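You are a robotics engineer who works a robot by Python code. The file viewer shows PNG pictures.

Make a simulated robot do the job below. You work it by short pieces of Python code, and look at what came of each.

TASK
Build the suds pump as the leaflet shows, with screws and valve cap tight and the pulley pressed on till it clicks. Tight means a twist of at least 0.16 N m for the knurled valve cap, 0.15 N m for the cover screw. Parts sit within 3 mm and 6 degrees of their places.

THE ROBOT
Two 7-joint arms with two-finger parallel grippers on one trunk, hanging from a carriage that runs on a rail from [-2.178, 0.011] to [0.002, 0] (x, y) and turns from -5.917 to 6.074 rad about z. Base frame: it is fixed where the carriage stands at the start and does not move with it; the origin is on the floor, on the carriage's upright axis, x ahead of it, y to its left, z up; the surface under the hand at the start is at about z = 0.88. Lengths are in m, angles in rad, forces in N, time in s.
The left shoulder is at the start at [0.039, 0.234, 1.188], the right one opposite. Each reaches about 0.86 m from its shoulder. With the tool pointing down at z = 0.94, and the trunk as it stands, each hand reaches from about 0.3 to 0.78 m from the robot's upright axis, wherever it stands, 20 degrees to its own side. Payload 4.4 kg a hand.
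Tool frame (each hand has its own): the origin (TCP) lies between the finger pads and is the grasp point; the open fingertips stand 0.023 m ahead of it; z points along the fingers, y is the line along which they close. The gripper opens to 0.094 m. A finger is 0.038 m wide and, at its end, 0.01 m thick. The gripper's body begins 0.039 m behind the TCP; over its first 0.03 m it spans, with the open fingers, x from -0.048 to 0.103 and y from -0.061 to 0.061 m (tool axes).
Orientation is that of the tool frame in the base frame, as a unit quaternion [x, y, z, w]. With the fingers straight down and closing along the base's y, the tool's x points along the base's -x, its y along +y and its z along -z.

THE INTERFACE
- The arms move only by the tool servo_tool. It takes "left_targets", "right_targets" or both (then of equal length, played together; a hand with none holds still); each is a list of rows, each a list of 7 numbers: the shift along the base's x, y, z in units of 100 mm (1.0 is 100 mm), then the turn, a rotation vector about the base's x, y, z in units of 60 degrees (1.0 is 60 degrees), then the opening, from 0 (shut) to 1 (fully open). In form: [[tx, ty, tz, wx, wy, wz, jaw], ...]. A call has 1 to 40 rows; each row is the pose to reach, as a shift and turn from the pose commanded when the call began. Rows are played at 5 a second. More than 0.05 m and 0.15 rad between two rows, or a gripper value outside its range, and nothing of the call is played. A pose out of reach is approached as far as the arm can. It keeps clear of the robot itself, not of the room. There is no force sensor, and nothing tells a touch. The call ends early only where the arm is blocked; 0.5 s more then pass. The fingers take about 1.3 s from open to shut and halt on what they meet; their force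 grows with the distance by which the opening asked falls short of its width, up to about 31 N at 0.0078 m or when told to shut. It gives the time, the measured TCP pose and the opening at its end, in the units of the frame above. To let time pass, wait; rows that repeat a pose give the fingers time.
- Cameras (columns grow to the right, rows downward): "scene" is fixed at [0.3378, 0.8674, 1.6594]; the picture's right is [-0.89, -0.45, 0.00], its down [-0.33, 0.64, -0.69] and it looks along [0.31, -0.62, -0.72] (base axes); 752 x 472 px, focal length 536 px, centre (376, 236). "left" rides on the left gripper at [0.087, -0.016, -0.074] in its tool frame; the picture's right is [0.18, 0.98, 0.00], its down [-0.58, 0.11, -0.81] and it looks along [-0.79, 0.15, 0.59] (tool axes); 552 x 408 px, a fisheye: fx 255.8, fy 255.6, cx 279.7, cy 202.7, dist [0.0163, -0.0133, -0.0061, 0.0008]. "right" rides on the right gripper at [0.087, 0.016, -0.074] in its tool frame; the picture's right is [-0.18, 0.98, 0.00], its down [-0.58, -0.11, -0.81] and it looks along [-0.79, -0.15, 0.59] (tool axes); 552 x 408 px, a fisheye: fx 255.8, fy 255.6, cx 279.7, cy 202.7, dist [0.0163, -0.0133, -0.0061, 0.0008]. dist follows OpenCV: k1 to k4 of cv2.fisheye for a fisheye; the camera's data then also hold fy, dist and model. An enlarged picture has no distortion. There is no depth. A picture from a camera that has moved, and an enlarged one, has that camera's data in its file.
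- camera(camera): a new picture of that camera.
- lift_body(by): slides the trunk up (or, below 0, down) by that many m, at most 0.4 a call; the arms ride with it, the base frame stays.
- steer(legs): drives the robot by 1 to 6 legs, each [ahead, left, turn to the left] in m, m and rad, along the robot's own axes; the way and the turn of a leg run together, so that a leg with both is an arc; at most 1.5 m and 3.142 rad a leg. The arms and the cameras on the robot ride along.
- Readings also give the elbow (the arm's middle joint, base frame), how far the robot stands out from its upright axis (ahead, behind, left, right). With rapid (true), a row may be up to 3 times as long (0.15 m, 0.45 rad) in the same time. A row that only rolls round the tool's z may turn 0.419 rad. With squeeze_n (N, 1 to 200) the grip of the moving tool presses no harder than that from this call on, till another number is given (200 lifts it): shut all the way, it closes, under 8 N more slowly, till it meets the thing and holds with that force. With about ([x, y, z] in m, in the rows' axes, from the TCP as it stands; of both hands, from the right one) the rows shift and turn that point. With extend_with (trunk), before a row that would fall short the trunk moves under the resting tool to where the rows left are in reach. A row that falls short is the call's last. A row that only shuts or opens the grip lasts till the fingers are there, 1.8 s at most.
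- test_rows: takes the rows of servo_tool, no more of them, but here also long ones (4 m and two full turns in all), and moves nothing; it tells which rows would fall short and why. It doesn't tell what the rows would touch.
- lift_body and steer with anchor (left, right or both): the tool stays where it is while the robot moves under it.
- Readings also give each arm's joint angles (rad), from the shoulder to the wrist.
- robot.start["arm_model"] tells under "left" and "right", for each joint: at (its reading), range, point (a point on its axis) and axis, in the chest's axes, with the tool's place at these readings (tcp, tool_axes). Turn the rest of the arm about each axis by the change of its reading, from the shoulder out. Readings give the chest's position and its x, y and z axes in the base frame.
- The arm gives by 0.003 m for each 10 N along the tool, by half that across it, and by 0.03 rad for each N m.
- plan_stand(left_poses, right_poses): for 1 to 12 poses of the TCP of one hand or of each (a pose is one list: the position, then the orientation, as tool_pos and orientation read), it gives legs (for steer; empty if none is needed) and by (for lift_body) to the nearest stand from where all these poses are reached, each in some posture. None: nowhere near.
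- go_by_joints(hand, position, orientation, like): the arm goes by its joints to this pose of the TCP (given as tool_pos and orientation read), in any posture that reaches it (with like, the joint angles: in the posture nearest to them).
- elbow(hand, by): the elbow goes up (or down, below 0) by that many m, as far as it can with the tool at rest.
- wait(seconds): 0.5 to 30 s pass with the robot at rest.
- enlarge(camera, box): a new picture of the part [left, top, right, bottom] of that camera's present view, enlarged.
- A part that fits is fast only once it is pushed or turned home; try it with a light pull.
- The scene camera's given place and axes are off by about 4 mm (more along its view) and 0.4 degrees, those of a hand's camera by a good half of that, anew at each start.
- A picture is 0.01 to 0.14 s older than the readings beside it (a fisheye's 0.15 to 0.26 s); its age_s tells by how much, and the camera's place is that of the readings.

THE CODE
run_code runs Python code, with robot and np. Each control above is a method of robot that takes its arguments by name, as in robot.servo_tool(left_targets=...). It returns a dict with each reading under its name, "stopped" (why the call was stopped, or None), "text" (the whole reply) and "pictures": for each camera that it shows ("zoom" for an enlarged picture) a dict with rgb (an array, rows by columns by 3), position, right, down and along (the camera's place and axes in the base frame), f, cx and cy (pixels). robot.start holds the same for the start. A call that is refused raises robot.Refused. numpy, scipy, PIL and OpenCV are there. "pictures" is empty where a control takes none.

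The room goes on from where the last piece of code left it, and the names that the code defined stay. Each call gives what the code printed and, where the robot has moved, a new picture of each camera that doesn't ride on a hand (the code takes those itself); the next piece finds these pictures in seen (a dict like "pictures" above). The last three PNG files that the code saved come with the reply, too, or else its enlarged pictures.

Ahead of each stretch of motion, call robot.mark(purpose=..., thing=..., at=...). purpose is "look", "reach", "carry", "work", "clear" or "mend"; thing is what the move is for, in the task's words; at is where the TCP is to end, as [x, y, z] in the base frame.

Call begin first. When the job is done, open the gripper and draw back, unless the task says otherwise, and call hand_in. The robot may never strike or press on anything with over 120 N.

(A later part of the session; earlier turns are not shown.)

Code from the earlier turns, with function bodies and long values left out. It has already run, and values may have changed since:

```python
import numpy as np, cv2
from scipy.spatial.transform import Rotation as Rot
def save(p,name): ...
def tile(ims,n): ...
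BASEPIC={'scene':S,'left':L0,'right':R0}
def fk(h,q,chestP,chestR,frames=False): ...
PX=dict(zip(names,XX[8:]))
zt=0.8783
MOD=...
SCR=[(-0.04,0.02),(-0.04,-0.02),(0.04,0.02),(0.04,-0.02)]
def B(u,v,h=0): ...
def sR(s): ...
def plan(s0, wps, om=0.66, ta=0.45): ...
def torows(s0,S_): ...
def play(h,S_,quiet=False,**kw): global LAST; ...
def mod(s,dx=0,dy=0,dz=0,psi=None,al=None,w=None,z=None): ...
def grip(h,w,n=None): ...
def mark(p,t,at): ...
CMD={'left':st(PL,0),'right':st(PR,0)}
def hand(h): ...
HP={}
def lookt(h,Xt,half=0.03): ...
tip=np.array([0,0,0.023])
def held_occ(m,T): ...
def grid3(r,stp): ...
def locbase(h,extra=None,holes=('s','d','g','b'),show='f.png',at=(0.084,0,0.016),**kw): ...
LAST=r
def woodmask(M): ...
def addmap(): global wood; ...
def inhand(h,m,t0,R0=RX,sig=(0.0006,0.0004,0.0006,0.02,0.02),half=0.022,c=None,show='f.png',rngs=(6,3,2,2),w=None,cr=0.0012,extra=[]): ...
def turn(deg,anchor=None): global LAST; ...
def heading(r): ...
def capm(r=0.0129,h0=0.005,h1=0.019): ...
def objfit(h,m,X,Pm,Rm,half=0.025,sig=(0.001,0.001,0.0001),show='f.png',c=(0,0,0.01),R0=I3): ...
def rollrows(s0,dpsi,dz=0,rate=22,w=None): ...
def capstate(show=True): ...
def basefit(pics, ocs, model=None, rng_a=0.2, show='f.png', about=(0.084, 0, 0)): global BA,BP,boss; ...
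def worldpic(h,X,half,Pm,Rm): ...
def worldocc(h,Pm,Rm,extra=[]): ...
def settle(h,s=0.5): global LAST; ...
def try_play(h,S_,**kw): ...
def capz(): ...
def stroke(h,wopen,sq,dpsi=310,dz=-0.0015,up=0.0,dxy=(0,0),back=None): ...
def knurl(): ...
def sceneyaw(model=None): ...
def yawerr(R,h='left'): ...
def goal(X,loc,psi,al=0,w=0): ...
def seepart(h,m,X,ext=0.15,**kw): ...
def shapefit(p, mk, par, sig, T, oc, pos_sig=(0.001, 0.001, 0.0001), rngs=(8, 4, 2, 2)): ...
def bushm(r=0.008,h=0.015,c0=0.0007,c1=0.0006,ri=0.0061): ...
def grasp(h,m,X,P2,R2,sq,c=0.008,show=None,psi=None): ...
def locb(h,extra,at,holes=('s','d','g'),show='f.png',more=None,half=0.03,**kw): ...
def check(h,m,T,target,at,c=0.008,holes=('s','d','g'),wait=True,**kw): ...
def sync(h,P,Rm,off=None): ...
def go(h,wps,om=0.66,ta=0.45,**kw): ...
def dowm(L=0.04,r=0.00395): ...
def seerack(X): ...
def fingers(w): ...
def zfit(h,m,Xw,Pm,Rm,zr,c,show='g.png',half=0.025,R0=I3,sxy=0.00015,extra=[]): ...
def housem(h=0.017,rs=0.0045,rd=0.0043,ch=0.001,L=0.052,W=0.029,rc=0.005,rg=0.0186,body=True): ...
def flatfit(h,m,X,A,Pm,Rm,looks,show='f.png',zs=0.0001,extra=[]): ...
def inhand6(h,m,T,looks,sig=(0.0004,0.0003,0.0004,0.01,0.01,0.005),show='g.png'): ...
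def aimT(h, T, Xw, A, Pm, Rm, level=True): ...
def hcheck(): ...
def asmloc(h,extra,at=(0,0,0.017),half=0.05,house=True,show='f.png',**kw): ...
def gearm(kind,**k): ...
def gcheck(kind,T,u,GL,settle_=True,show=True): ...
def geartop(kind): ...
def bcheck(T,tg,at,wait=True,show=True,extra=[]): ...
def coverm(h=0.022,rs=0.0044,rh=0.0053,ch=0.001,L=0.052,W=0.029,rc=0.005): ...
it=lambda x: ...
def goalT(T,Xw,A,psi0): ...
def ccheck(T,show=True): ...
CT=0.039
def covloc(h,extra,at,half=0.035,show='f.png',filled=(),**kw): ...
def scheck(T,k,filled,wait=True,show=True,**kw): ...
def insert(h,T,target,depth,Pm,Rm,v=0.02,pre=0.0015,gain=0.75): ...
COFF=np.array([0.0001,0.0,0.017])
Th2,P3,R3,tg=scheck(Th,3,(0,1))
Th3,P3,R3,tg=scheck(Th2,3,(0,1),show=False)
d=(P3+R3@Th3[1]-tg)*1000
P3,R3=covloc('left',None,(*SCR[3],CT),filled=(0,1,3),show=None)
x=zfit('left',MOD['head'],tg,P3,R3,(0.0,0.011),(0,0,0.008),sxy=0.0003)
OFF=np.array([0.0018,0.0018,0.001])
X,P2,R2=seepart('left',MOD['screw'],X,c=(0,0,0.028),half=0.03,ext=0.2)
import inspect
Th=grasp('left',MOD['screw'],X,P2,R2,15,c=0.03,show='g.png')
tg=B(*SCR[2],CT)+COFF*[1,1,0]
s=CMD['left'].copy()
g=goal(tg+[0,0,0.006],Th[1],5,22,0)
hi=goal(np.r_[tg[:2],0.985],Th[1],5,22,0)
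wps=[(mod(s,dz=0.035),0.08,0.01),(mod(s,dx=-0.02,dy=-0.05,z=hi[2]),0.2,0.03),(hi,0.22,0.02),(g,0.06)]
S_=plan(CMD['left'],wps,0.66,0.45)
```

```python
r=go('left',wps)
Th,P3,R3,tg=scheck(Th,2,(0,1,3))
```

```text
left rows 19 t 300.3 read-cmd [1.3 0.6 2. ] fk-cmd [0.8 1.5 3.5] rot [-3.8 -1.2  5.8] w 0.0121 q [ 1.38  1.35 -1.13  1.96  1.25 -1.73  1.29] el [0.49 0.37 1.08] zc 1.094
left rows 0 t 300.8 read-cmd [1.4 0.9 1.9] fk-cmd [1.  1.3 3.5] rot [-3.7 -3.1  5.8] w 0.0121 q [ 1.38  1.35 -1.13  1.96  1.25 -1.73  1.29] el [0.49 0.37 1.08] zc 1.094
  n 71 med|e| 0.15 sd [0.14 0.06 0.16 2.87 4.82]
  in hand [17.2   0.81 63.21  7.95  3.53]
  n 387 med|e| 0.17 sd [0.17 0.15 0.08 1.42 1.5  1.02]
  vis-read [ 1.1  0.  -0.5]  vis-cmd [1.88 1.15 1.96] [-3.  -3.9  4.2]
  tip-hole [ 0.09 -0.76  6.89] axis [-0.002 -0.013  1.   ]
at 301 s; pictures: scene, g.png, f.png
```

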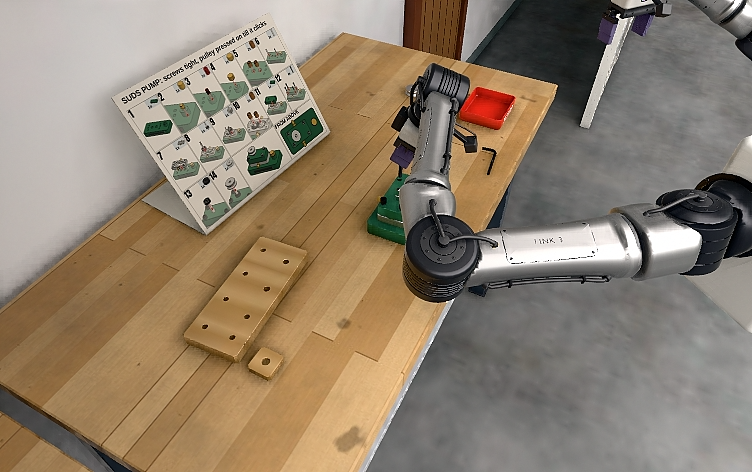

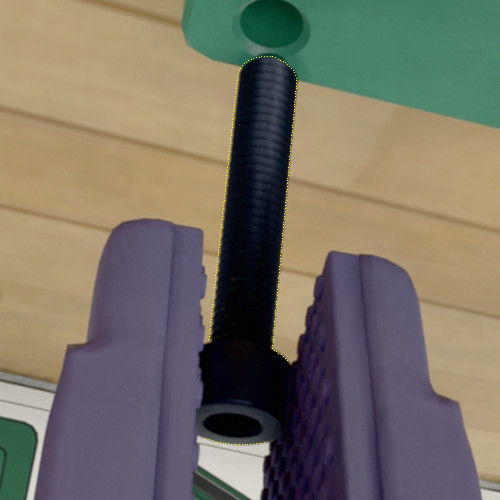

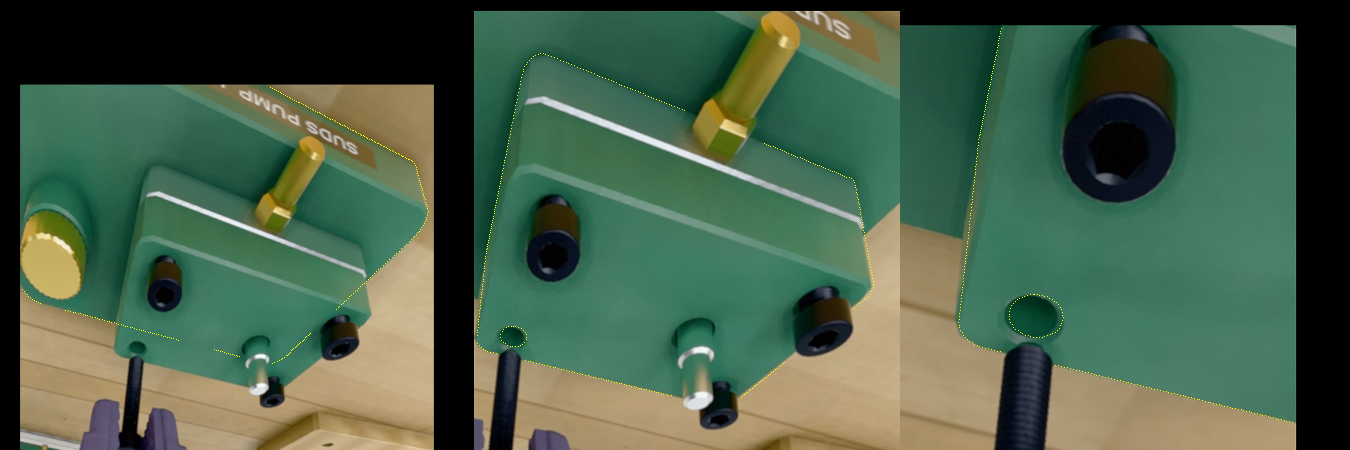

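```python
r=insert('left',Th,tg,0.032,P3,R3)
settle('left'); hand('left')
P4,R4=covloc('left',held_occ(MOD['screw'],Th),(*SCR[2],CT),filled=(0,1,2,3))
print('tip-hole',np.round((P4+R4@Th[1]-tg)*1000,2))
save(tile([lookt('left',[0,0,0.025],0.03)['rgb']],1),'g.png')
```

```text
left rows 13 t 303.8 read-cmd [1.1 1.1 2.7] fk-cmd [0.4 1.3 2.7] rot [-3.7 -3.1  5.8] w 0.0121 q [ 1.3   1.37 -1.16  1.98  1.2  -1.64  1.32] el [0.48 0.37 1.08] zc 1.094
left rows 0 t 304.3 read-cmd [1.1 1.  2.7] fk-cmd [0.4 1.3 2.7] rot [-3.7 -3.1  5.8] w 0.0121 q [ 1.3   1.37 -1.16  1.98  1.2  -1.64  1.32] el [0.48 0.37 1.08] zc 1.094
  n 277 med|e| 0.16 sd [0.16 0.14 0.11 2.04 1.99 1.11]
  vis-read [ 0.8 -0.1 -1.5]  vis-cmd [1.52 1.11 0.94] [-2.3 -4.4  6.5]
tip-hole [ -0.3   -0.17 -33.02]
at 304 s; pictures: scene, f.png, g.png
```

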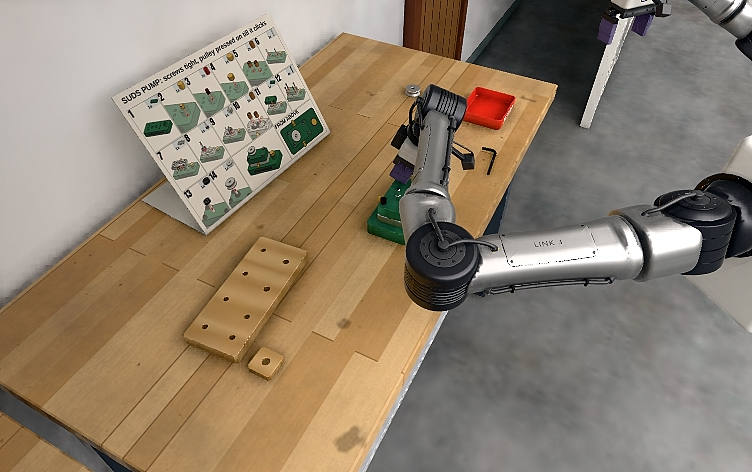

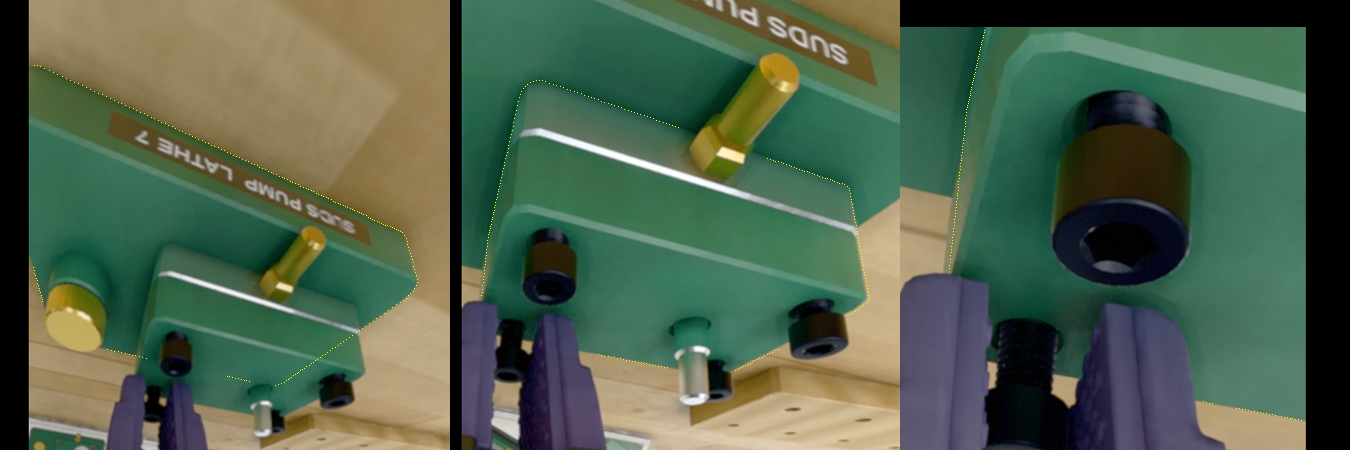

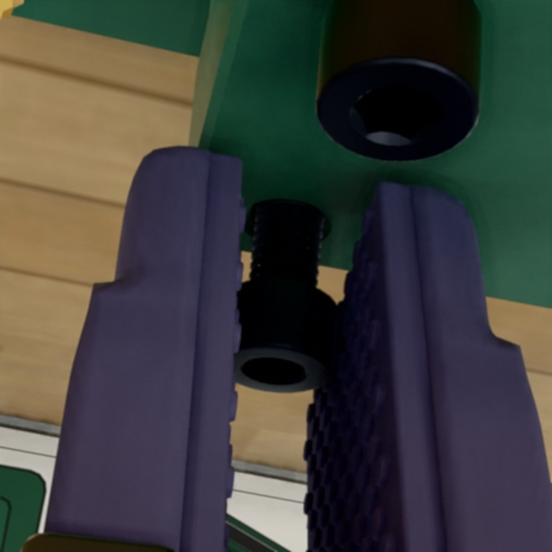

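```python
tipz=np.array([0,0,0.0235])
mark('reach','cover screw',tg+[0,0,0.028])
grip('left',0.022)
off=P4-CMD['left'][:3]; print(off)
s0=CMD['left'].copy(); X0=P4+R4@tipz; X1=tg+[0,0,0.005]
n=12; f=np.r_[0.5,np.ones(n-2),0.5]; f=np.cumsum(f)/f.sum()
OFF=np.array([0.0017,0.0013,0.0012])
rows=[]
for a in f:
    psi=s0[3]+(88-s0[3])*a; al=s0[4]*(1-a)
    rows.append(goal(X0+(X1-X0)*a,tipz,psi,al,0.022))
print(robot.test_rows(left_targets=torows(CMD['left'],np.array(rows)))['text'])
play('left',rows); settle('left'); hand('left')
P3,R3=covloc('left',[],(*SCR[2],CT),filled=(0,1,2,3))
print('tip-head',np.round((P3+R3@tipz-tg)*1000,2))
x=zfit('left',MOD['head'],tg,P3,R3,(0,0.011),(0,0,0.008),sxy=0.0003)
```

```text
left rows 1 t 305.1 read-cmd [1.1 0.9 2.6] fk-cmd [0.4 1.3 2.7] rot [-1.6 -5.   6.1] w 0.0214 q [ 1.3   1.37 -1.16  1.98  1.2  -1.64  1.32] el [0.48 0.37 1.08] zc 1.094
[0.0015 0.0011 0.0009]
every row is in reach
left rows 12 t 308.0 read-cmd [2.  1.2 4.1] fk-cmd [1.7 2.  2.4] rot [ 1.3 -4.3 -1.9] w 0.0214 q [ 1.34  1.29 -1.15  1.72  1.53 -1.78  2.62] el [0.5  0.35 1.07] zc 1.088
left rows 0 t 308.5 read-cmd [2.  1.3 4.1] fk-cmd [1.6 1.7 3.3] rot [ 1.3 -4.3  1. ] w 0.0214 q [ 1.34  1.29 -1.15  1.72  1.53 -1.78  2.62] el [0.5  0.35 1.07] zc 1.088
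  n 332 med|e| 0.21 sd [0.09 0.18 0.14 2.13 1.65 1.09]
  vis-read [ 0.2  0.1 -1.7]  vis-cmd [1.39 1.56 1.65] [-0.6 -8.1 -0.2]
tip-head [-0.12  0.25  5.45]
  n 80 med|e| 0.35 sd [0.04 0.18 0.2 ]
  seat offset [-0.4  -0.49  5.51]
at 308 s; pictures: scene, f.png, g.png
```

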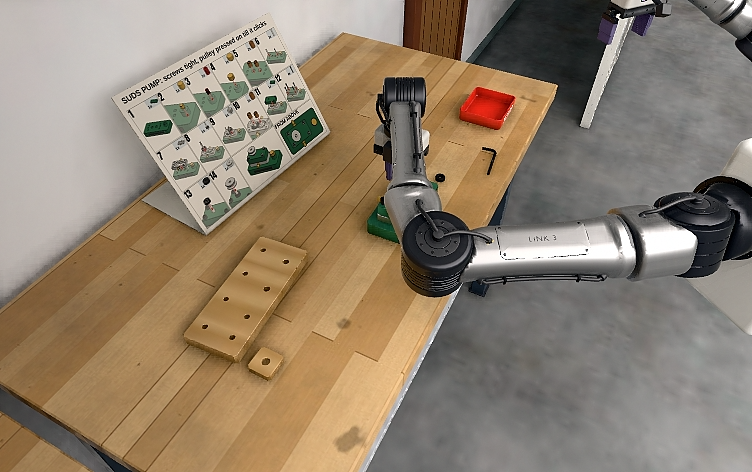

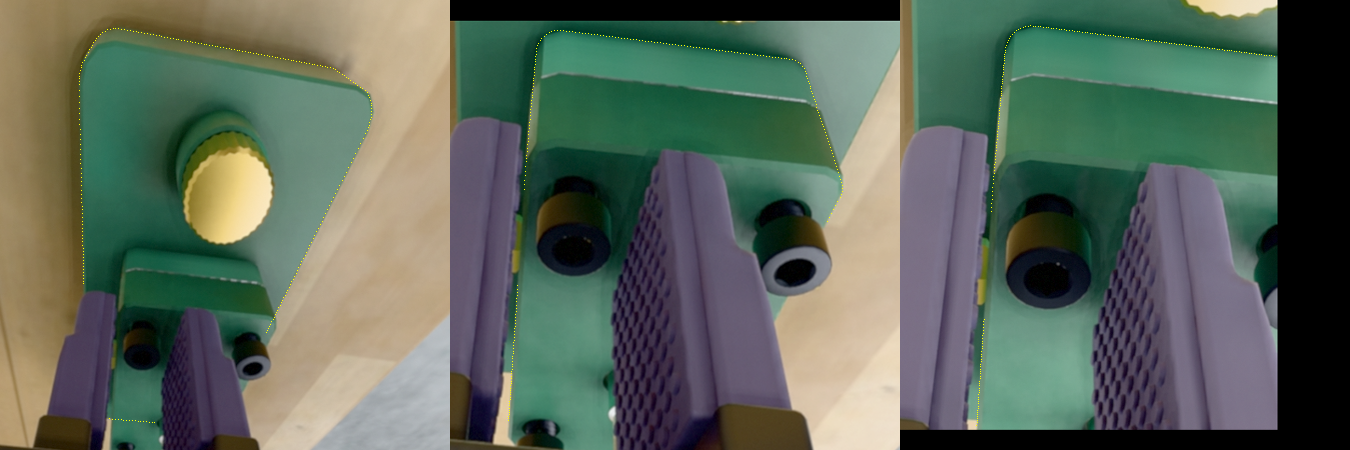

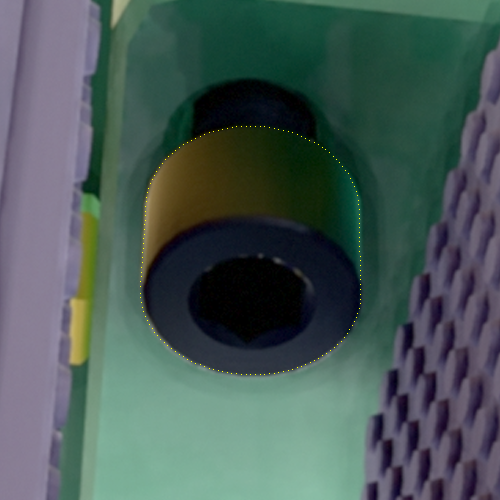

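```python
mark('work','cover screw',tg+[0,0,0.026])
grip('left',0,8)
play('left',rollrows(CMD['left'],-310,dz=-0.0015,rate=23)); settle('left'); hand('left')
def headchk(k,filled=(0,1,2,3),show='f.png'):
    tg=B(*SCR[k],CT)+COFF*[1,1,0]
    hand('left'); P3,R3=covloc('left',[],(*SCR[k],CT),filled=filled,show=show)
    print('tip-head',np.round((P3+R3@tipz-tg)*1000,2),'yawerr %.1f'%(1000*yawerr(R3)))
    x=zfit('left',MOD['head'],tg,P3,R3,(-0.001,0.008),(0,0,0.008),sxy=0.0003)
    return P3,R3,x
P3,R3,x=headchk(2)
```

```text
left rows 1 t 309.8 read-cmd [1.7 1.3 4.1] fk-cmd [1.4 2.7 2.5] rot [ 1.4 -1.4  1. ] w 0.0120 q [ 1.34  1.29 -1.15  1.72  1.53 -1.78  2.62] el [0.5  0.35 1.07] zc 1.088
left rows 15 t 313.2 read-cmd [0.9 0.9 3.4] fk-cmd [0.8 1.1 2.3] rot [-0.4  4.4  1. ] w 0.0121 q [ 1.31  1.29 -1.13  1.72  1.53 -1.77 -2.79] el [0.5  0.36 1.08] zc 1.095
left rows 0 t 313.7 read-cmd [0.9 0.9 3.4] fk-cmd [1.2 1.1 2.3] rot [0.7 1.9 5.4] w 0.0121 q [ 1.31  1.29 -1.13  1.72  1.53 -1.77 -2.79] el [0.5  0.36 1.08] zc 1.095
  n 311 med|e| 0.13 sd [0.13 0.14 0.15 2.   1.78 0.94]
  vis-read [ 0.6 -0.1 -0.1]  vis-cmd [1.63 1.06 2.31] [1.9 0.8 1.6]
tip-head [-0.09 -0.2   4.61] yawerr 1.6
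  n 15 med|e| 0.43 sd [0.24 0.15 0.32]
  seat offset [-0.04 -0.06  0.97]
at 314 s; pictures: scene, f.png, g.png
```

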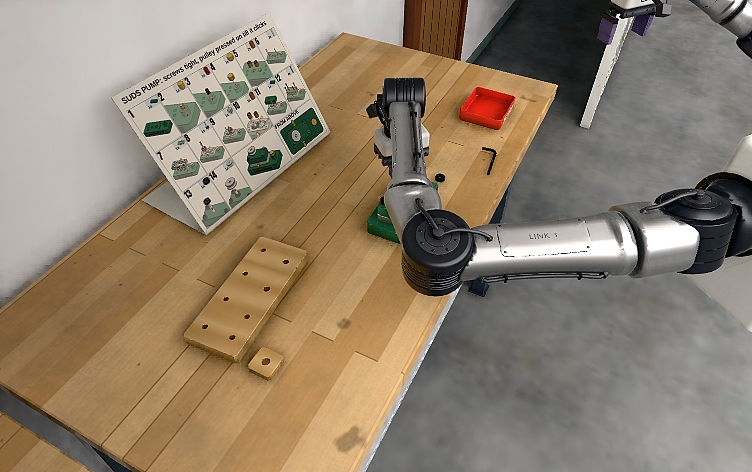

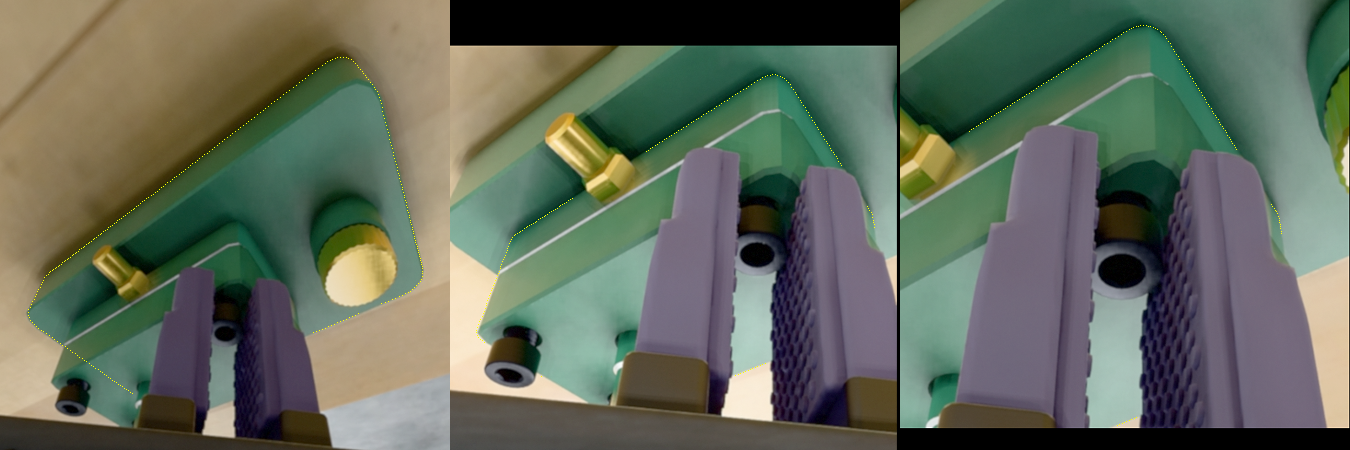

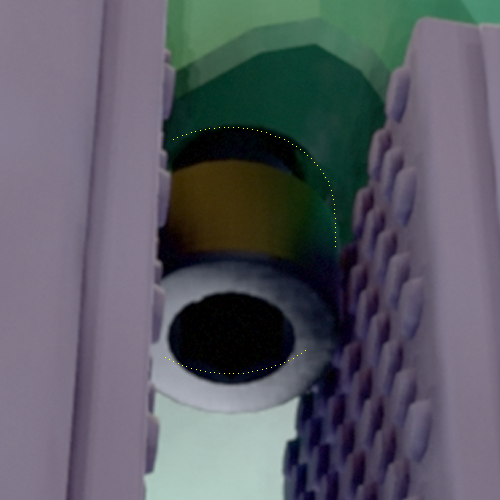

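```python
def headchk(k,zr=(-0.001,0.008),filled=(0,1,2,3),show='f.png',g='g.png'):
    tg=B(*SCR[k],CT)+COFF*[1,1,0]
    hand('left'); P3,R3=covloc('left',[],(*SCR[k],CT),filled=filled,show=show)
    print('tip-head',np.round((P3+R3@tipz-tg)*1000,2),'yawerr %.1f'%(1000*yawerr(R3)))
    x=zfit('left',MOD['head'],tg,P3,R3,zr,(0,0,0.008),sxy=0.0003,show=g)
    return P3,R3,x
P3,R3,x=headchk(2,(0.003,0.006))
stroke('left',0.021,8,dz=-0.0012)
P3,R3,x=headchk(2,(0.0015,0.0045),g='h.png',show=None)
stroke('left',0.021,8,dz=-0.0008)
P3,R3,x=headchk(2,(0.000,0.0032),g='f.png',show=None)
```

```text
n 303 med|e| 0.12 sd [0.14 0.14 0.15 2.   1.79 0.94]
  vis-read [ 0.6 -0.   0. ]  vis-cmd [1.64 1.11 2.41] [0.4 0.4 1.8]
tip-head [-0.06 -0.18  4.71] yawerr 1.8
  n 18 med|e| 0.09 sd [0.26 0.16 0.29]
  seat offset [-0.06 -0.08  4.52]
left rows 1 t 314.2 read-cmd [0.9 0.9 3.4] fk-cmd [1.2 1.1 2.3] rot [1.4 3.7 5.4] w 0.0214 q [ 1.31  1.29 -1.13  1.72  1.53 -1.77 -2.79] el [0.5  0.36 1.08] zc 1.095
left rows 1 t 319.0 read-cmd [1.  0.4 3.4] fk-cmd [1.  0.8 2. ] rot [-1.5 -4.2 -1.9] w 0.0121 q [ 1.29  1.29 -1.1   1.72  1.52 -1.77  2.62] el [0.5  0.35 1.07] zc 1.095
left rows 0 t 322.9 read-cmd [-0.1  1.4  1.7] fk-cmd [1.7 1.6 2.4] rot [3.3 3.  1. ] w 0.0122 q [ 1.3   1.28 -1.11  1.71  1.52 -1.78 -2.79] el [0.5  0.35 1.07] zc 1.094
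  n 287 med|e| 0.15 sd [0.14 0.13 0.16 1.9  1.9  0.99]
  vis-read [ 1.2 -0.5 -0.2]  vis-cmd [1.93 0.86 1.92] [ 3.9  2.3 -1. ]
tip-head [ 0.18 -0.34  3.02] yawerr -1.0
  n 20 med|e| 0.26 sd [0.23 0.14 0.27]
  seat offset [-0.19 -0.31  3.11]
left rows 1 t 323.4 read-cmd [-0.1  1.5  1.7] fk-cmd [1.2 1.2 2.4] rot [3.3 3.  1. ] w 0.0213 q [ 1.3   1.28 -1.11  1.72  1.52 -1.78 -2.79] el [0.5  0.35 1.07] zc 1.094
left rows 1 t 327.9 read-cmd [0.8 1.  1.4] fk-cmd [0.8 0.7 1.8] rot [ 2.8 -2.9 -1.9] w 0.0121 q [ 1.31  1.29 -1.13  1.72  1.52 -1.78  2.62] el [0.5  0.35 1.07] zc 1.090
left rows 0 t 331.9 read-cmd [0.7 0.4 2.1] fk-cmd [0.3 1.4 1.7] rot [ 5.6 -2.2  4.7] w 0.0124 q [ 1.38  1.29 -1.21  1.72  1.54 -1.76 -2.79] el [0.5  0.35 1.07] zc 1.088
  n 294 med|e| 0.15 sd [0.14 0.13 0.14 1.93 2.01 0.97]
  vis-read [ 1.4 -0.3 -0.3]  vis-cmd [1.91 1.06 1.43] [ 2.7 -2.2  2.7]
tip-head [ 0.26 -0.18  1.73] yawerr 2.7
  n 41 med|e| 0.31 sd [0.21 0.11 0.25]
  seat offset [ 0.15 -0.24  2.35]
at 332 s; pictures: scene, g.png, h.png, f.png
```

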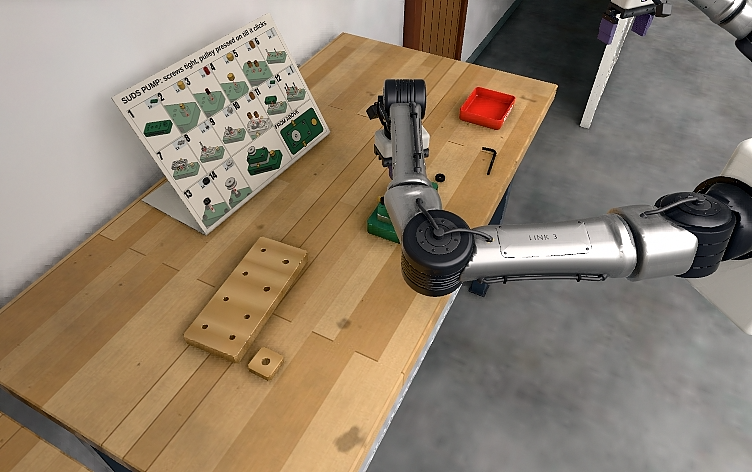

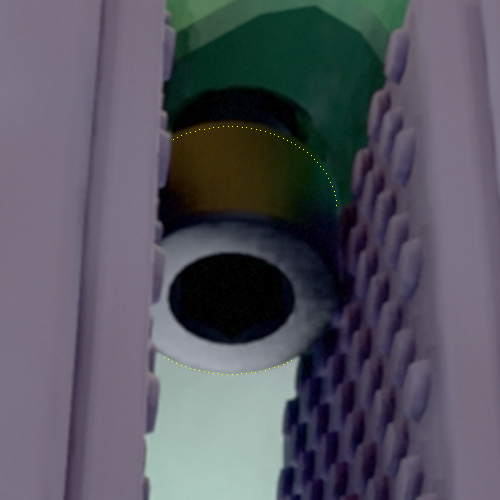

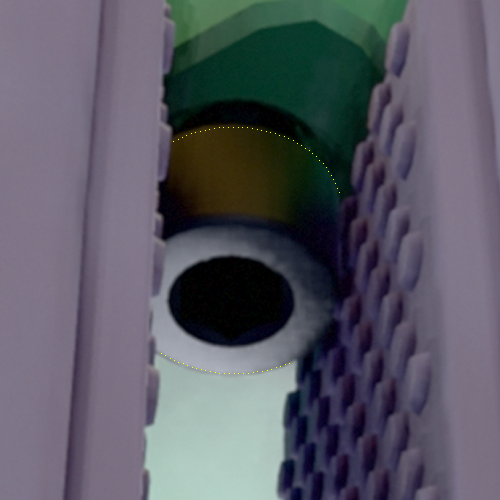

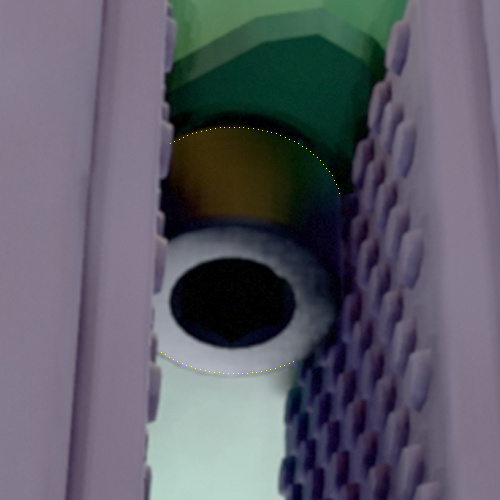

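```python
def headpic(P3,R3,k,z):
    tg=B(*SCR[k],CT)+COFF*[1,1,0]
    p=lookt('left',R3.T@(tg+[0,0,z+0.006]-P3),0.011); a=p['rgb'].astype(float)/255
    return (np.clip(a*2.5,0,1)**0.55*255).astype(np.uint8)
ims=[headpic(P3,R3,2,0.0023)]
stroke('left',0.021,8,dz=-0.0009,up=0.001)
P3,R3,x=headchk(2,(-0.0005,0.0022),g=None,show=None); ims.append(headpic(P3,R3,2,x[2]))
stroke('left',0.021,8,dz=-0.0009,up=0.0009)
P3,R3,x=headchk(2,(-0.001,0.0012),g='g.png',show=None); ims.append(headpic(P3,R3,2,x[2]))
save(tile(ims,3),'f.png')
```

```text
left rows 1 t 332.7 read-cmd [1.6 0.1 2.8] fk-cmd [0.5 1.6 3. ] rot [ 5.6 -2.2  4.7] w 0.0212 q [ 1.38  1.29 -1.21  1.72  1.54 -1.76 -2.79] el [0.5  0.35 1.07] zc 1.088
left rows 1 t 337.2 read-cmd [1.7 0.2 1.7] fk-cmd [-0.5  2.   2.9] rot [-0.  -2.8  1. ] w 0.0123 q [ 1.36  1.29 -1.17  1.72  1.54 -1.77  2.62] el [0.5  0.35 1.07] zc 1.087
left rows 0 t 341.1 read-cmd [-0.3  0.4  1.9] fk-cmd [0.7 0.4 1.8] rot [ 0.4 -4.5  2.9] w 0.0122 q [ 1.37  1.29 -1.19  1.72  1.54 -1.76 -2.79] el [0.5  0.36 1.07] zc 1.087
  n 293 med|e| 0.12 sd [0.14 0.13 0.14 2.   1.92 0.99]
  vis-read [ 1.3  0.5 -0.2]  vis-cmd [1.81 0.91 1.28] [ 1.  -5.5 -0.4]
tip-head [ 0.24 -0.37  1.68] yawerr -0.4
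  n 33 med|e| 0.18 sd [0.2  0.12 0.24]
  seat offset [-0.06 -0.3   1.16]
left rows 1 t 341.6 read-cmd [-0.3  0.3  1.9] fk-cmd [0.7 0.4 1.8] rot [ 0.4 -4.5  2.9] w 0.0208 q [ 1.37  1.29 -1.19  1.72  1.54 -1.76 -2.79] el [0.5  0.36 1.07] zc 1.087
left rows 1 t 346.1 read-cmd [0.6 1.7 2.3] fk-cmd [0.2 2.6 1.9] rot [1.4 1.4 1. ] w 0.0120 q [ 1.34  1.29 -1.16  1.71  1.54 -1.77  2.62] el [0.5  0.35 1.07] zc 1.089
left rows 0 t 350.0 read-cmd [-0.5  0.7  1.6] fk-cmd [1.5 0.7 3. ] rot [ 1.9 -0.7  2.9] w 0.0124 q [ 1.35  1.29 -1.17  1.72  1.53 -1.77 -2.79] el [0.5  0.35 1.07] zc 1.090
  n 292 med|e| 0.15 sd [0.15 0.14 0.14 2.06 1.97 1.04]
  vis-read [ 1.4  0.1 -0.2]  vis-cmd [2.26 0.74 2.21] [ 1.2 -1.8  1.9]
tip-head [ 0.6  -0.54  2.61] yawerr 1.9
  n 41 med|e| 0.28 sd [0.21 0.11 0.25]
  seat offset [ 0.1  -0.31  0.64]
at 350 s; pictures: scene, g.png, f.png
```

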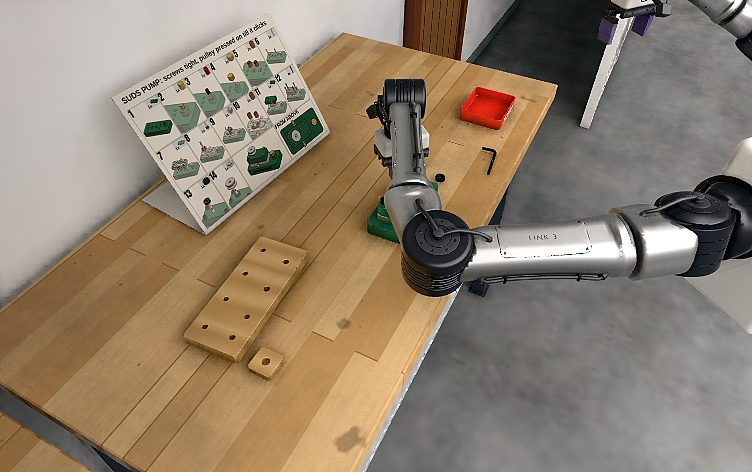

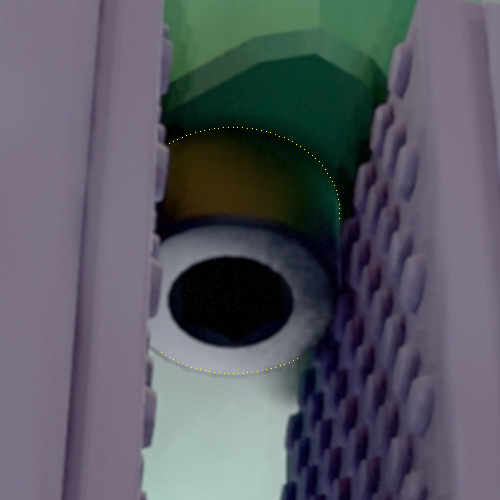

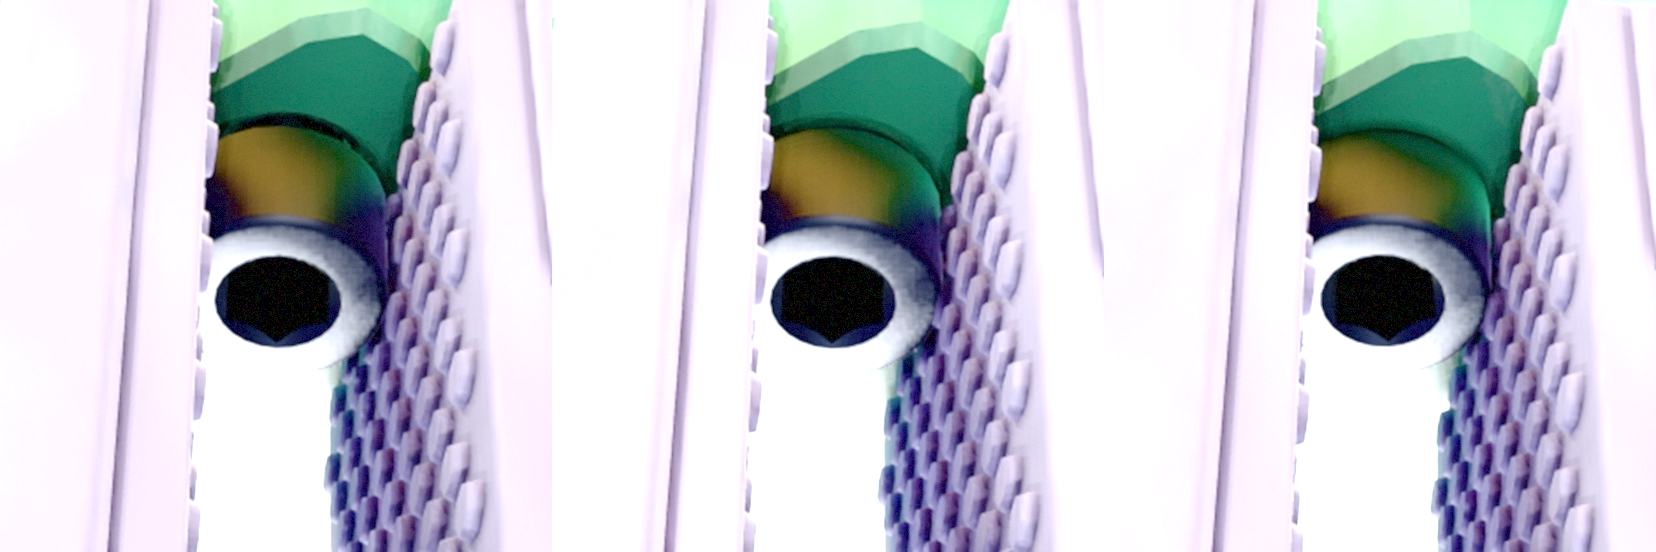

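```python
grip('left',0.021); s=CMD['left'].copy()
play('left',rollrows(s,240,dz=-0.0003,rate=23),quiet=True); grip('left',0,200)
P3,R3,x=headchk(2,(-0.001,0.0012),g=None,show=None); ims=[headpic(P3,R3,2,0)]
print(LAST['left_joint angles'] if 'left_joint angles' in LAST else LAST.keys())
play('left',rollrows(CMD['left'],-120,rate=20)); settle('left')
P3,R3,x=headchk(2,(-0.001,0.0012),g=None,show=None); ims.append(headpic(P3,R3,2,0))
print(LAST['left_joint angles'])
sceneyaw()
save(tile(ims,2),'f.png')
```

```text
left rows 1 t 350.7 read-cmd [-0.5  0.7  1.6] fk-cmd [1.6 0.7 3. ] rot [ 1.9 -0.7  2.9] w 0.0213 q [ 1.35  1.29 -1.17  1.72  1.53 -1.77 -2.79] el [0.5  0.35 1.07] zc 1.090
left rows 1 t 354.3 read-cmd [0.9 1.7 2.8] fk-cmd [0.1 2.  1.1] rot [-3.6 -2.6  5.3] w 0.0118 q [ 1.34  1.3  -1.16  1.72  1.54 -1.76  1.4 ] el [0.5  0.35 1.07] zc 1.087
  n 265 med|e| 0.19 sd [0.17 0.12 0.19 2.07 2.08 0.99]
  vis-read [ 1.4 -0.5 -0.1]  vis-cmd [1.77 1.23 1.37] [-4.  -2.5  5.2]
tip-head [ 0.13 -0.16  1.47] yawerr 5.2
  n 42 med|e| 0.18 sd [0.18 0.12 0.23]
  seat offset [-0.22 -0.15  0.52]
[1.342, 1.295, -1.161, 1.719, 1.536, -1.761, 1.401]
left rows 7 t 356.3 read-cmd [0.8 1.5 2.7] fk-cmd [-0.4  0.8  1.8] rot [-1.3  1.6  1.2] w 0.0118 q [ 1.42  1.3  -1.24  1.71  1.56 -1.76 -0.7 ] el [0.5  0.35 1.08] zc 1.082
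left rows 0 t 356.8 read-cmd [0.8 1.6 2.7] fk-cmd [0.1 2.  2.1] rot [-1.3  1.6  1.2] w 0.0118 q [ 1.42  1.3  -1.24  1.71  1.56 -1.76 -0.7 ] el [0.5  0.35 1.08] zc 1.083
  n 224 med|e| 0.14 sd [0.05 0.09 0.11 2.02 1.66 1.09]
  vis-read [ 1.2  0.2 -0.9]  vis-cmd [1.14 1.86 0.81] [-0.8  0.8 -1.9]
tip-head [-0.58  0.54  0.91] yawerr -1.9
  n 31 med|e| 0.37 sd [0.07 0.26 0.27]
  seat offset [-0.3   0.16 -0.35]
[1.419, 1.297, -1.243, 1.714, 1.557, -1.758, -0.698]
  base by scene: shift [-0.1  0. ] turn 0.14 deg
at 357 s; pictures: scene, f.png
```

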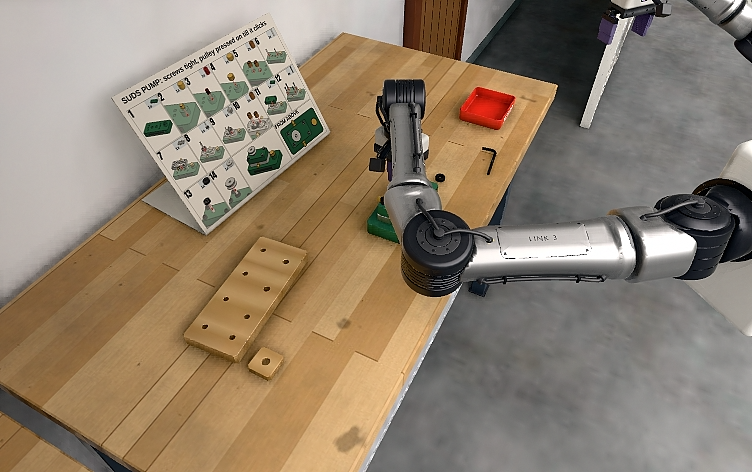

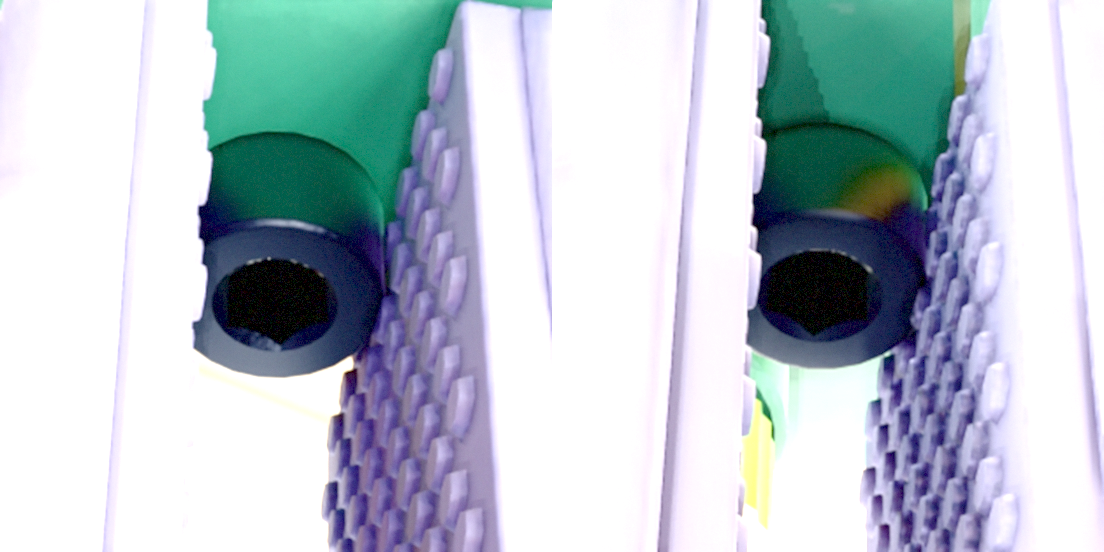

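```python
def hexpic(P3,R3,k,z=0.0):
    # top view of the head, in map axes
    tg=B(*SCR[k],CT)+COFF*[1,1,0]; c=tg+[0,0,z+0.008]
    p=lookt('left',R3.T@(c-P3),0.011); a=p['rgb']
    g=np.linspace(-0.008,0.008,400); U,V=np.meshgrid(g,g)
    W=c+np.stack([U,-V,0*U],-1); Wt=(W-P3)@R3; d=Wt-p['position']
    zz=d@p['along']; px=p['cx']+p['f']*(d@p['right'])/zz; py=p['cy']+p['f']*(d@p['down'])/zz
    import cv2
    im=cv2.remap(a,px.astype(np.float32),py.astype(np.float32),cv2.INTER_LINEAR); im=cv2.GaussianBlur(im,(0,0),1.5).astype(float)/255
    return (np.clip(im*4,0,1)**0.55*255).astype(np.uint8)
ims=[hexpic(P3,R3,2)]
r=play('left',rollrows(CMD['left'],-30,rate=12)); print(LAST['left_joint angles']); settle('left')
P3,R3,x=headchk(2,(-0.001,0.0012),g=None,show=None); ims.append(hexpic(P3,R3,2))
print(LAST['left_joint angles'])
save(tile(ims,2),'f.png')
```

```text
left rows 4 t 357.9 read-cmd [1.1 1.7 2.7] fk-cmd [0.3 1.5 1.9] rot [4.7 4.3 4.6] w 0.0121 q [ 1.4   1.29 -1.22  1.71  1.55 -1.76 -1.22] el [0.5  0.35 1.07] zc 1.083
[1.403, 1.293, -1.223, 1.712, 1.553, -1.765, -1.22]
left rows 0 t 358.4 read-cmd [1.1 1.7 2.7] fk-cmd [0.3 1.5 1.9] rot [4.7 4.3 2.8] w 0.0120 q [ 1.4   1.29 -1.22  1.71  1.55 -1.76 -1.22] el [0.5  0.35 1.07] zc 1.083
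  n 320 med|e| 0.13 sd [0.14 0.08 0.14 1.15 2.18 0.92]
  vis-read [ 1.7  0.6 -0.3]  vis-cmd [2.07 2.06 1.85] [-3.2  2.7  3.3]
tip-head [0.31 0.69 1.95] yawerr 3.3
  n 33 med|e| 0.43 sd [0.13 0.22 0.26]
  seat offset [0.11 0.16 0.7 ]
[1.403, 1.293, -1.223, 1.712, 1.553, -1.765, -1.22]
at 358 s; pictures: scene, f.png
```

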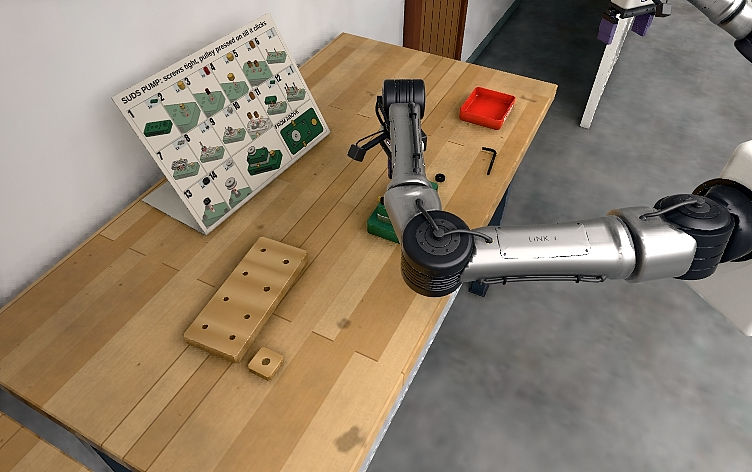

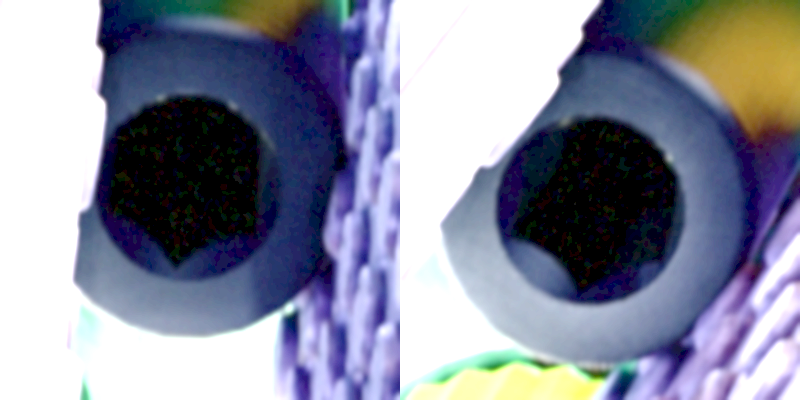

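```python
import io,contextlib
def quietly(f,*a,**k):
    with contextlib.redirect_stdout(io.StringIO()): return f(*a,**k)
def yawm(k,n=3):
    ys=[]
    for i in range(n):
        hand('left'); P,R=quietly(covloc,'left',[],(*SCR[k],CT),filled=(0,1,2,3),show=None); ys.append(np.r_[(P-CMD['left'][:3])*1000,Rot.from_matrix(R@sR(CMD['left']).T).as_rotvec()*1000])
    print(np.round(np.mean(ys,0),2),np.round(np.std(ys,0),2),LAST['left_joint angles']); return np.mean(ys,0)
y0=yawm(2); im0=BASEPIC['left']['rgb'].copy()
grip('left',0.021); settle('left')
y1=yawm(2); im1=BASEPIC['left']['rgb'].copy()
print('spring-back mrad',y0[5]-y1[5])
save(tile([im0,im1],2),'f.png')
```

```text
[ 2.11  2.1   1.76 -3.24  3.72  3.97] [0.02 0.01 0.03 0.03 0.47 0.18] [1.403, 1.293, -1.223, 1.712, 1.553, -1.765, -1.22]
left rows 1 t 359.2 read-cmd [1.1 1.7 2.7] fk-cmd [0.8 1.8 1.9] rot [4.7 4.3 2.8] w 0.0213 q [ 1.4   1.29 -1.22  1.71  1.55 -1.76 -1.22] el [0.5  0.35 1.07] zc 1.083
left rows 0 t 359.7 read-cmd [1.1 1.7 2.7] fk-cmd [0.3 1.5 1.9] rot [4.7 4.3 2.8] w 0.0213 q [ 1.4   1.29 -1.22  1.71  1.55 -1.76 -1.22] el [0.5  0.35 1.07] zc 1.083
[ 1.91  2.19  1.23 -2.63  3.16  4.1 ] [0.1  0.04 0.28 0.29 0.29 0.18] [1.403, 1.293, -1.223, 1.712, 1.553, -1.765, -1.22]
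spring-back mrad -0.125203979237134
at 360 s; pictures: scene, f.png
```

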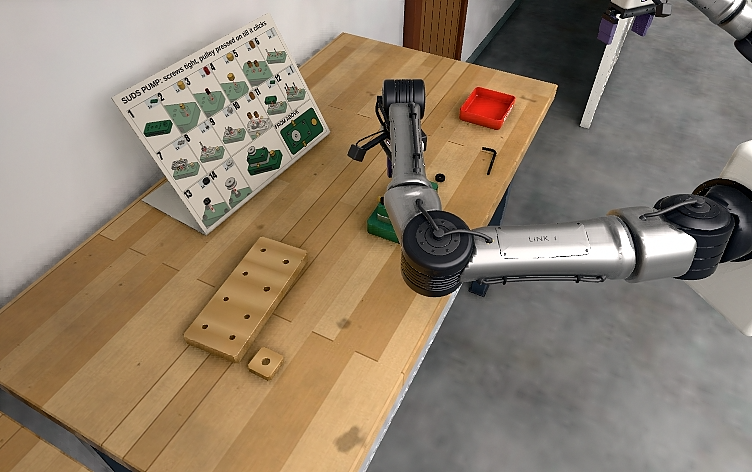

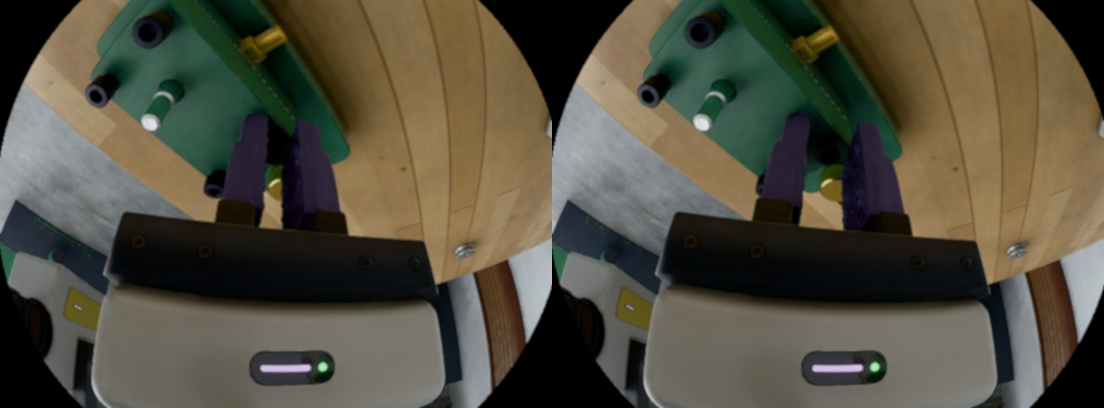

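```python
q=lambda:np.array(LAST['left_joint angles'])
def yawfk():
    out=fk('left',q(),LAST) if False else None
    return out
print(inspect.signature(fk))
qa=q(); grip('left',0,200); qb=q(); print(qb-qa)
psi0=CMD['left'][3]
for i in range(3):
    play('left',[mod(CMD['left'],psi=CMD['left'][3]-5)],quiet=True); d=q()-qa
    print('turn',CMD['left'][3]-psi0,'lag mrad',np.round((d[6]-np.radians(CMD['left'][3]-psi0))*1000,1),np.round(d*1000),LAST['left_gripper_width'])
settle('left'); d=q()-qa; print('lag mrad',np.round((d[6]-np.radians(CMD['left'][3]-psi0))*1000,1),np.round(d*1000))
y2=yawm(2); P3,R3=HP['left']
save(tile([hexpic(P3,R3,2)],1),'f.png')
```

```text
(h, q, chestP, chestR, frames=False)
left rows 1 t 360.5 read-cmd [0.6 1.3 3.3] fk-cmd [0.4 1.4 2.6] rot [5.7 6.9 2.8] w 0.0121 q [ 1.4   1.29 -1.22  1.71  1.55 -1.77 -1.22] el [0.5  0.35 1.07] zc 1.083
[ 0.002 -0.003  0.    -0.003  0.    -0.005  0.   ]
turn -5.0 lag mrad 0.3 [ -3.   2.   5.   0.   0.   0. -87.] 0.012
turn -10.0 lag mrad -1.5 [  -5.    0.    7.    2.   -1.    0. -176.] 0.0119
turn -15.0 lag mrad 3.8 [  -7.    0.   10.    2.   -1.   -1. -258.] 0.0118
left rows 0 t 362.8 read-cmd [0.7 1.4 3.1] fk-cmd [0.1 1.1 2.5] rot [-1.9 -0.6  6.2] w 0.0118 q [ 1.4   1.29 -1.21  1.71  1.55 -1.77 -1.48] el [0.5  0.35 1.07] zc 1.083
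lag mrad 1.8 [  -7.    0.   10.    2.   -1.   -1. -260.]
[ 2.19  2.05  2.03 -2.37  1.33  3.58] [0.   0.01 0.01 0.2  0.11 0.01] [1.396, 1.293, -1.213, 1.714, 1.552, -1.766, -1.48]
at 363 s; pictures: scene, f.png
```

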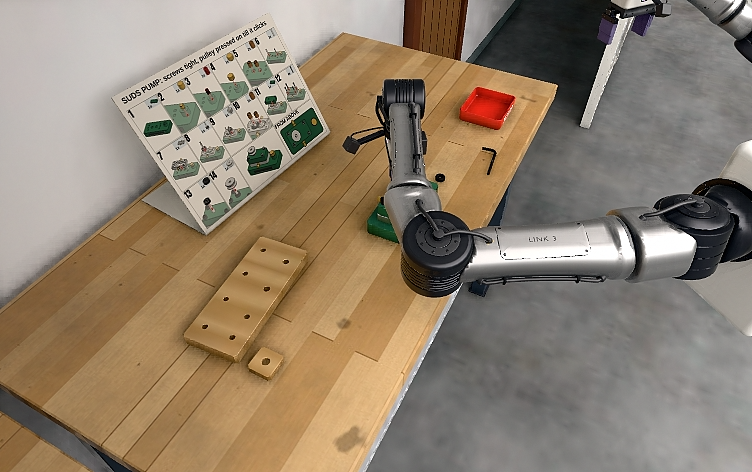

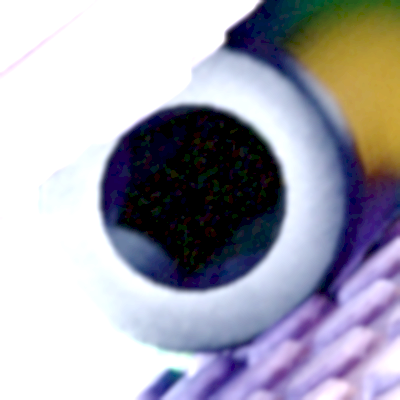

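```python
def hole(k): return B(*SCR[k],CT)+COFF*[1,1,0]
def transit(k,psi1,ht,w,clear=0.032,n=17):
    # from the present screw to screw k: up, over the shaft, down, winding the wrist back on the way
    s0=CMD['left'].copy(); g=goal(hole(k)+[0,0,ht],tipz,psi1,0,w); zc=goal(hole(k)+[0,0,clear],tipz,psi1,0,w)[2]
    sm=lambda x:(lambda y:y*y*(3-2*y))(np.clip(x,0,1))
    rows=[]
    for i in range(1,n+1):
        s=g.copy(); s[:2]=s0[:2]+(g[:2]-s0[:2])*sm((i-3)/(n-8))
        s[2]=s0[2]+(zc-s0[2])*sm(i/4) if i<n/2 else zc+(g[2]-zc)*sm((i-(n-5))/5)
        a=np.clip((i-2)/(n-6),0,1); a=0.6*a+0.4*sm(a); s[3]=s0[3]+(psi1-s0[3])*a; rows.append(s)
    return np.array(rows)
OFF=np.array([0.0018,0.0014,0.0015])
rows=transit(1,105,0.0085,0.019,n=19)
print(np.round(np.c_[(rows[:,:3]+OFF-[0,0,0.0235]-hole(1))*1000,rows[:,3],np.diff(np.r_[CMD['left'][3],rows[:,3]])],1))
for p in(105,112,118,122):
    print(p,robot.test_rows(left_targets=torows(CMD['left'],transit(1,p,0.0085,0.019,n=19)))['text'][:200])
```

```text
[[  42.6  -78.6    6.4 -147.     0. ]
 [  42.6  -78.6   16.8 -147.     0. ]
 [  42.6  -78.6   27.3 -133.7   13.3]
 [  41.6  -76.8   32.  -117.3   16.4]
 [  38.9  -71.8   32.   -98.5   18.8]
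 [  34.8  -64.3   32.   -77.7   20.8]
 [  29.8  -55.    32.   -55.6   22.1]
 [  24.2  -44.6   32.   -32.6   23. ]
 [  18.4  -34.    32.    -9.4   23.2]
 [  12.8  -23.6   32.    13.6   23. ]
 [   7.8  -14.4   32.    35.7   22.1]
 [   3.7   -6.9   32.    56.5   20.8]
 [   1.    -1.8   32.    75.3   18.8]
 [   0.     0.    32.    91.7   16.4]
 [   0.     0.    29.6  105.    13.3]
 [   0.     0.    23.7  105.     0. ]
 [   0.     0.    16.8  105.     0. ]
 [   0.     0.    10.9  105.     0. ]
 [   0.     0.     8.5  105.     0. ]]
105 every row is in reach
112 every row is in reach
118 left hand would fall short: row 15, 16, 17, 18, 19 (row 15: joint 7 at its end (1 is at the shoulder); short by 0.001 m and 0.087 rad; another posture of the arm reaches the last pose; with extend_wit
122 left hand would fall short: row 15, 16, 17, 18, 19 (row 15: joint 7 at its end (1 is at the shoulder); short by 0.001 m and 0.157 rad; another posture of the arm reaches the last pose; with extend_wit
at 363 s; pictures: scene
```

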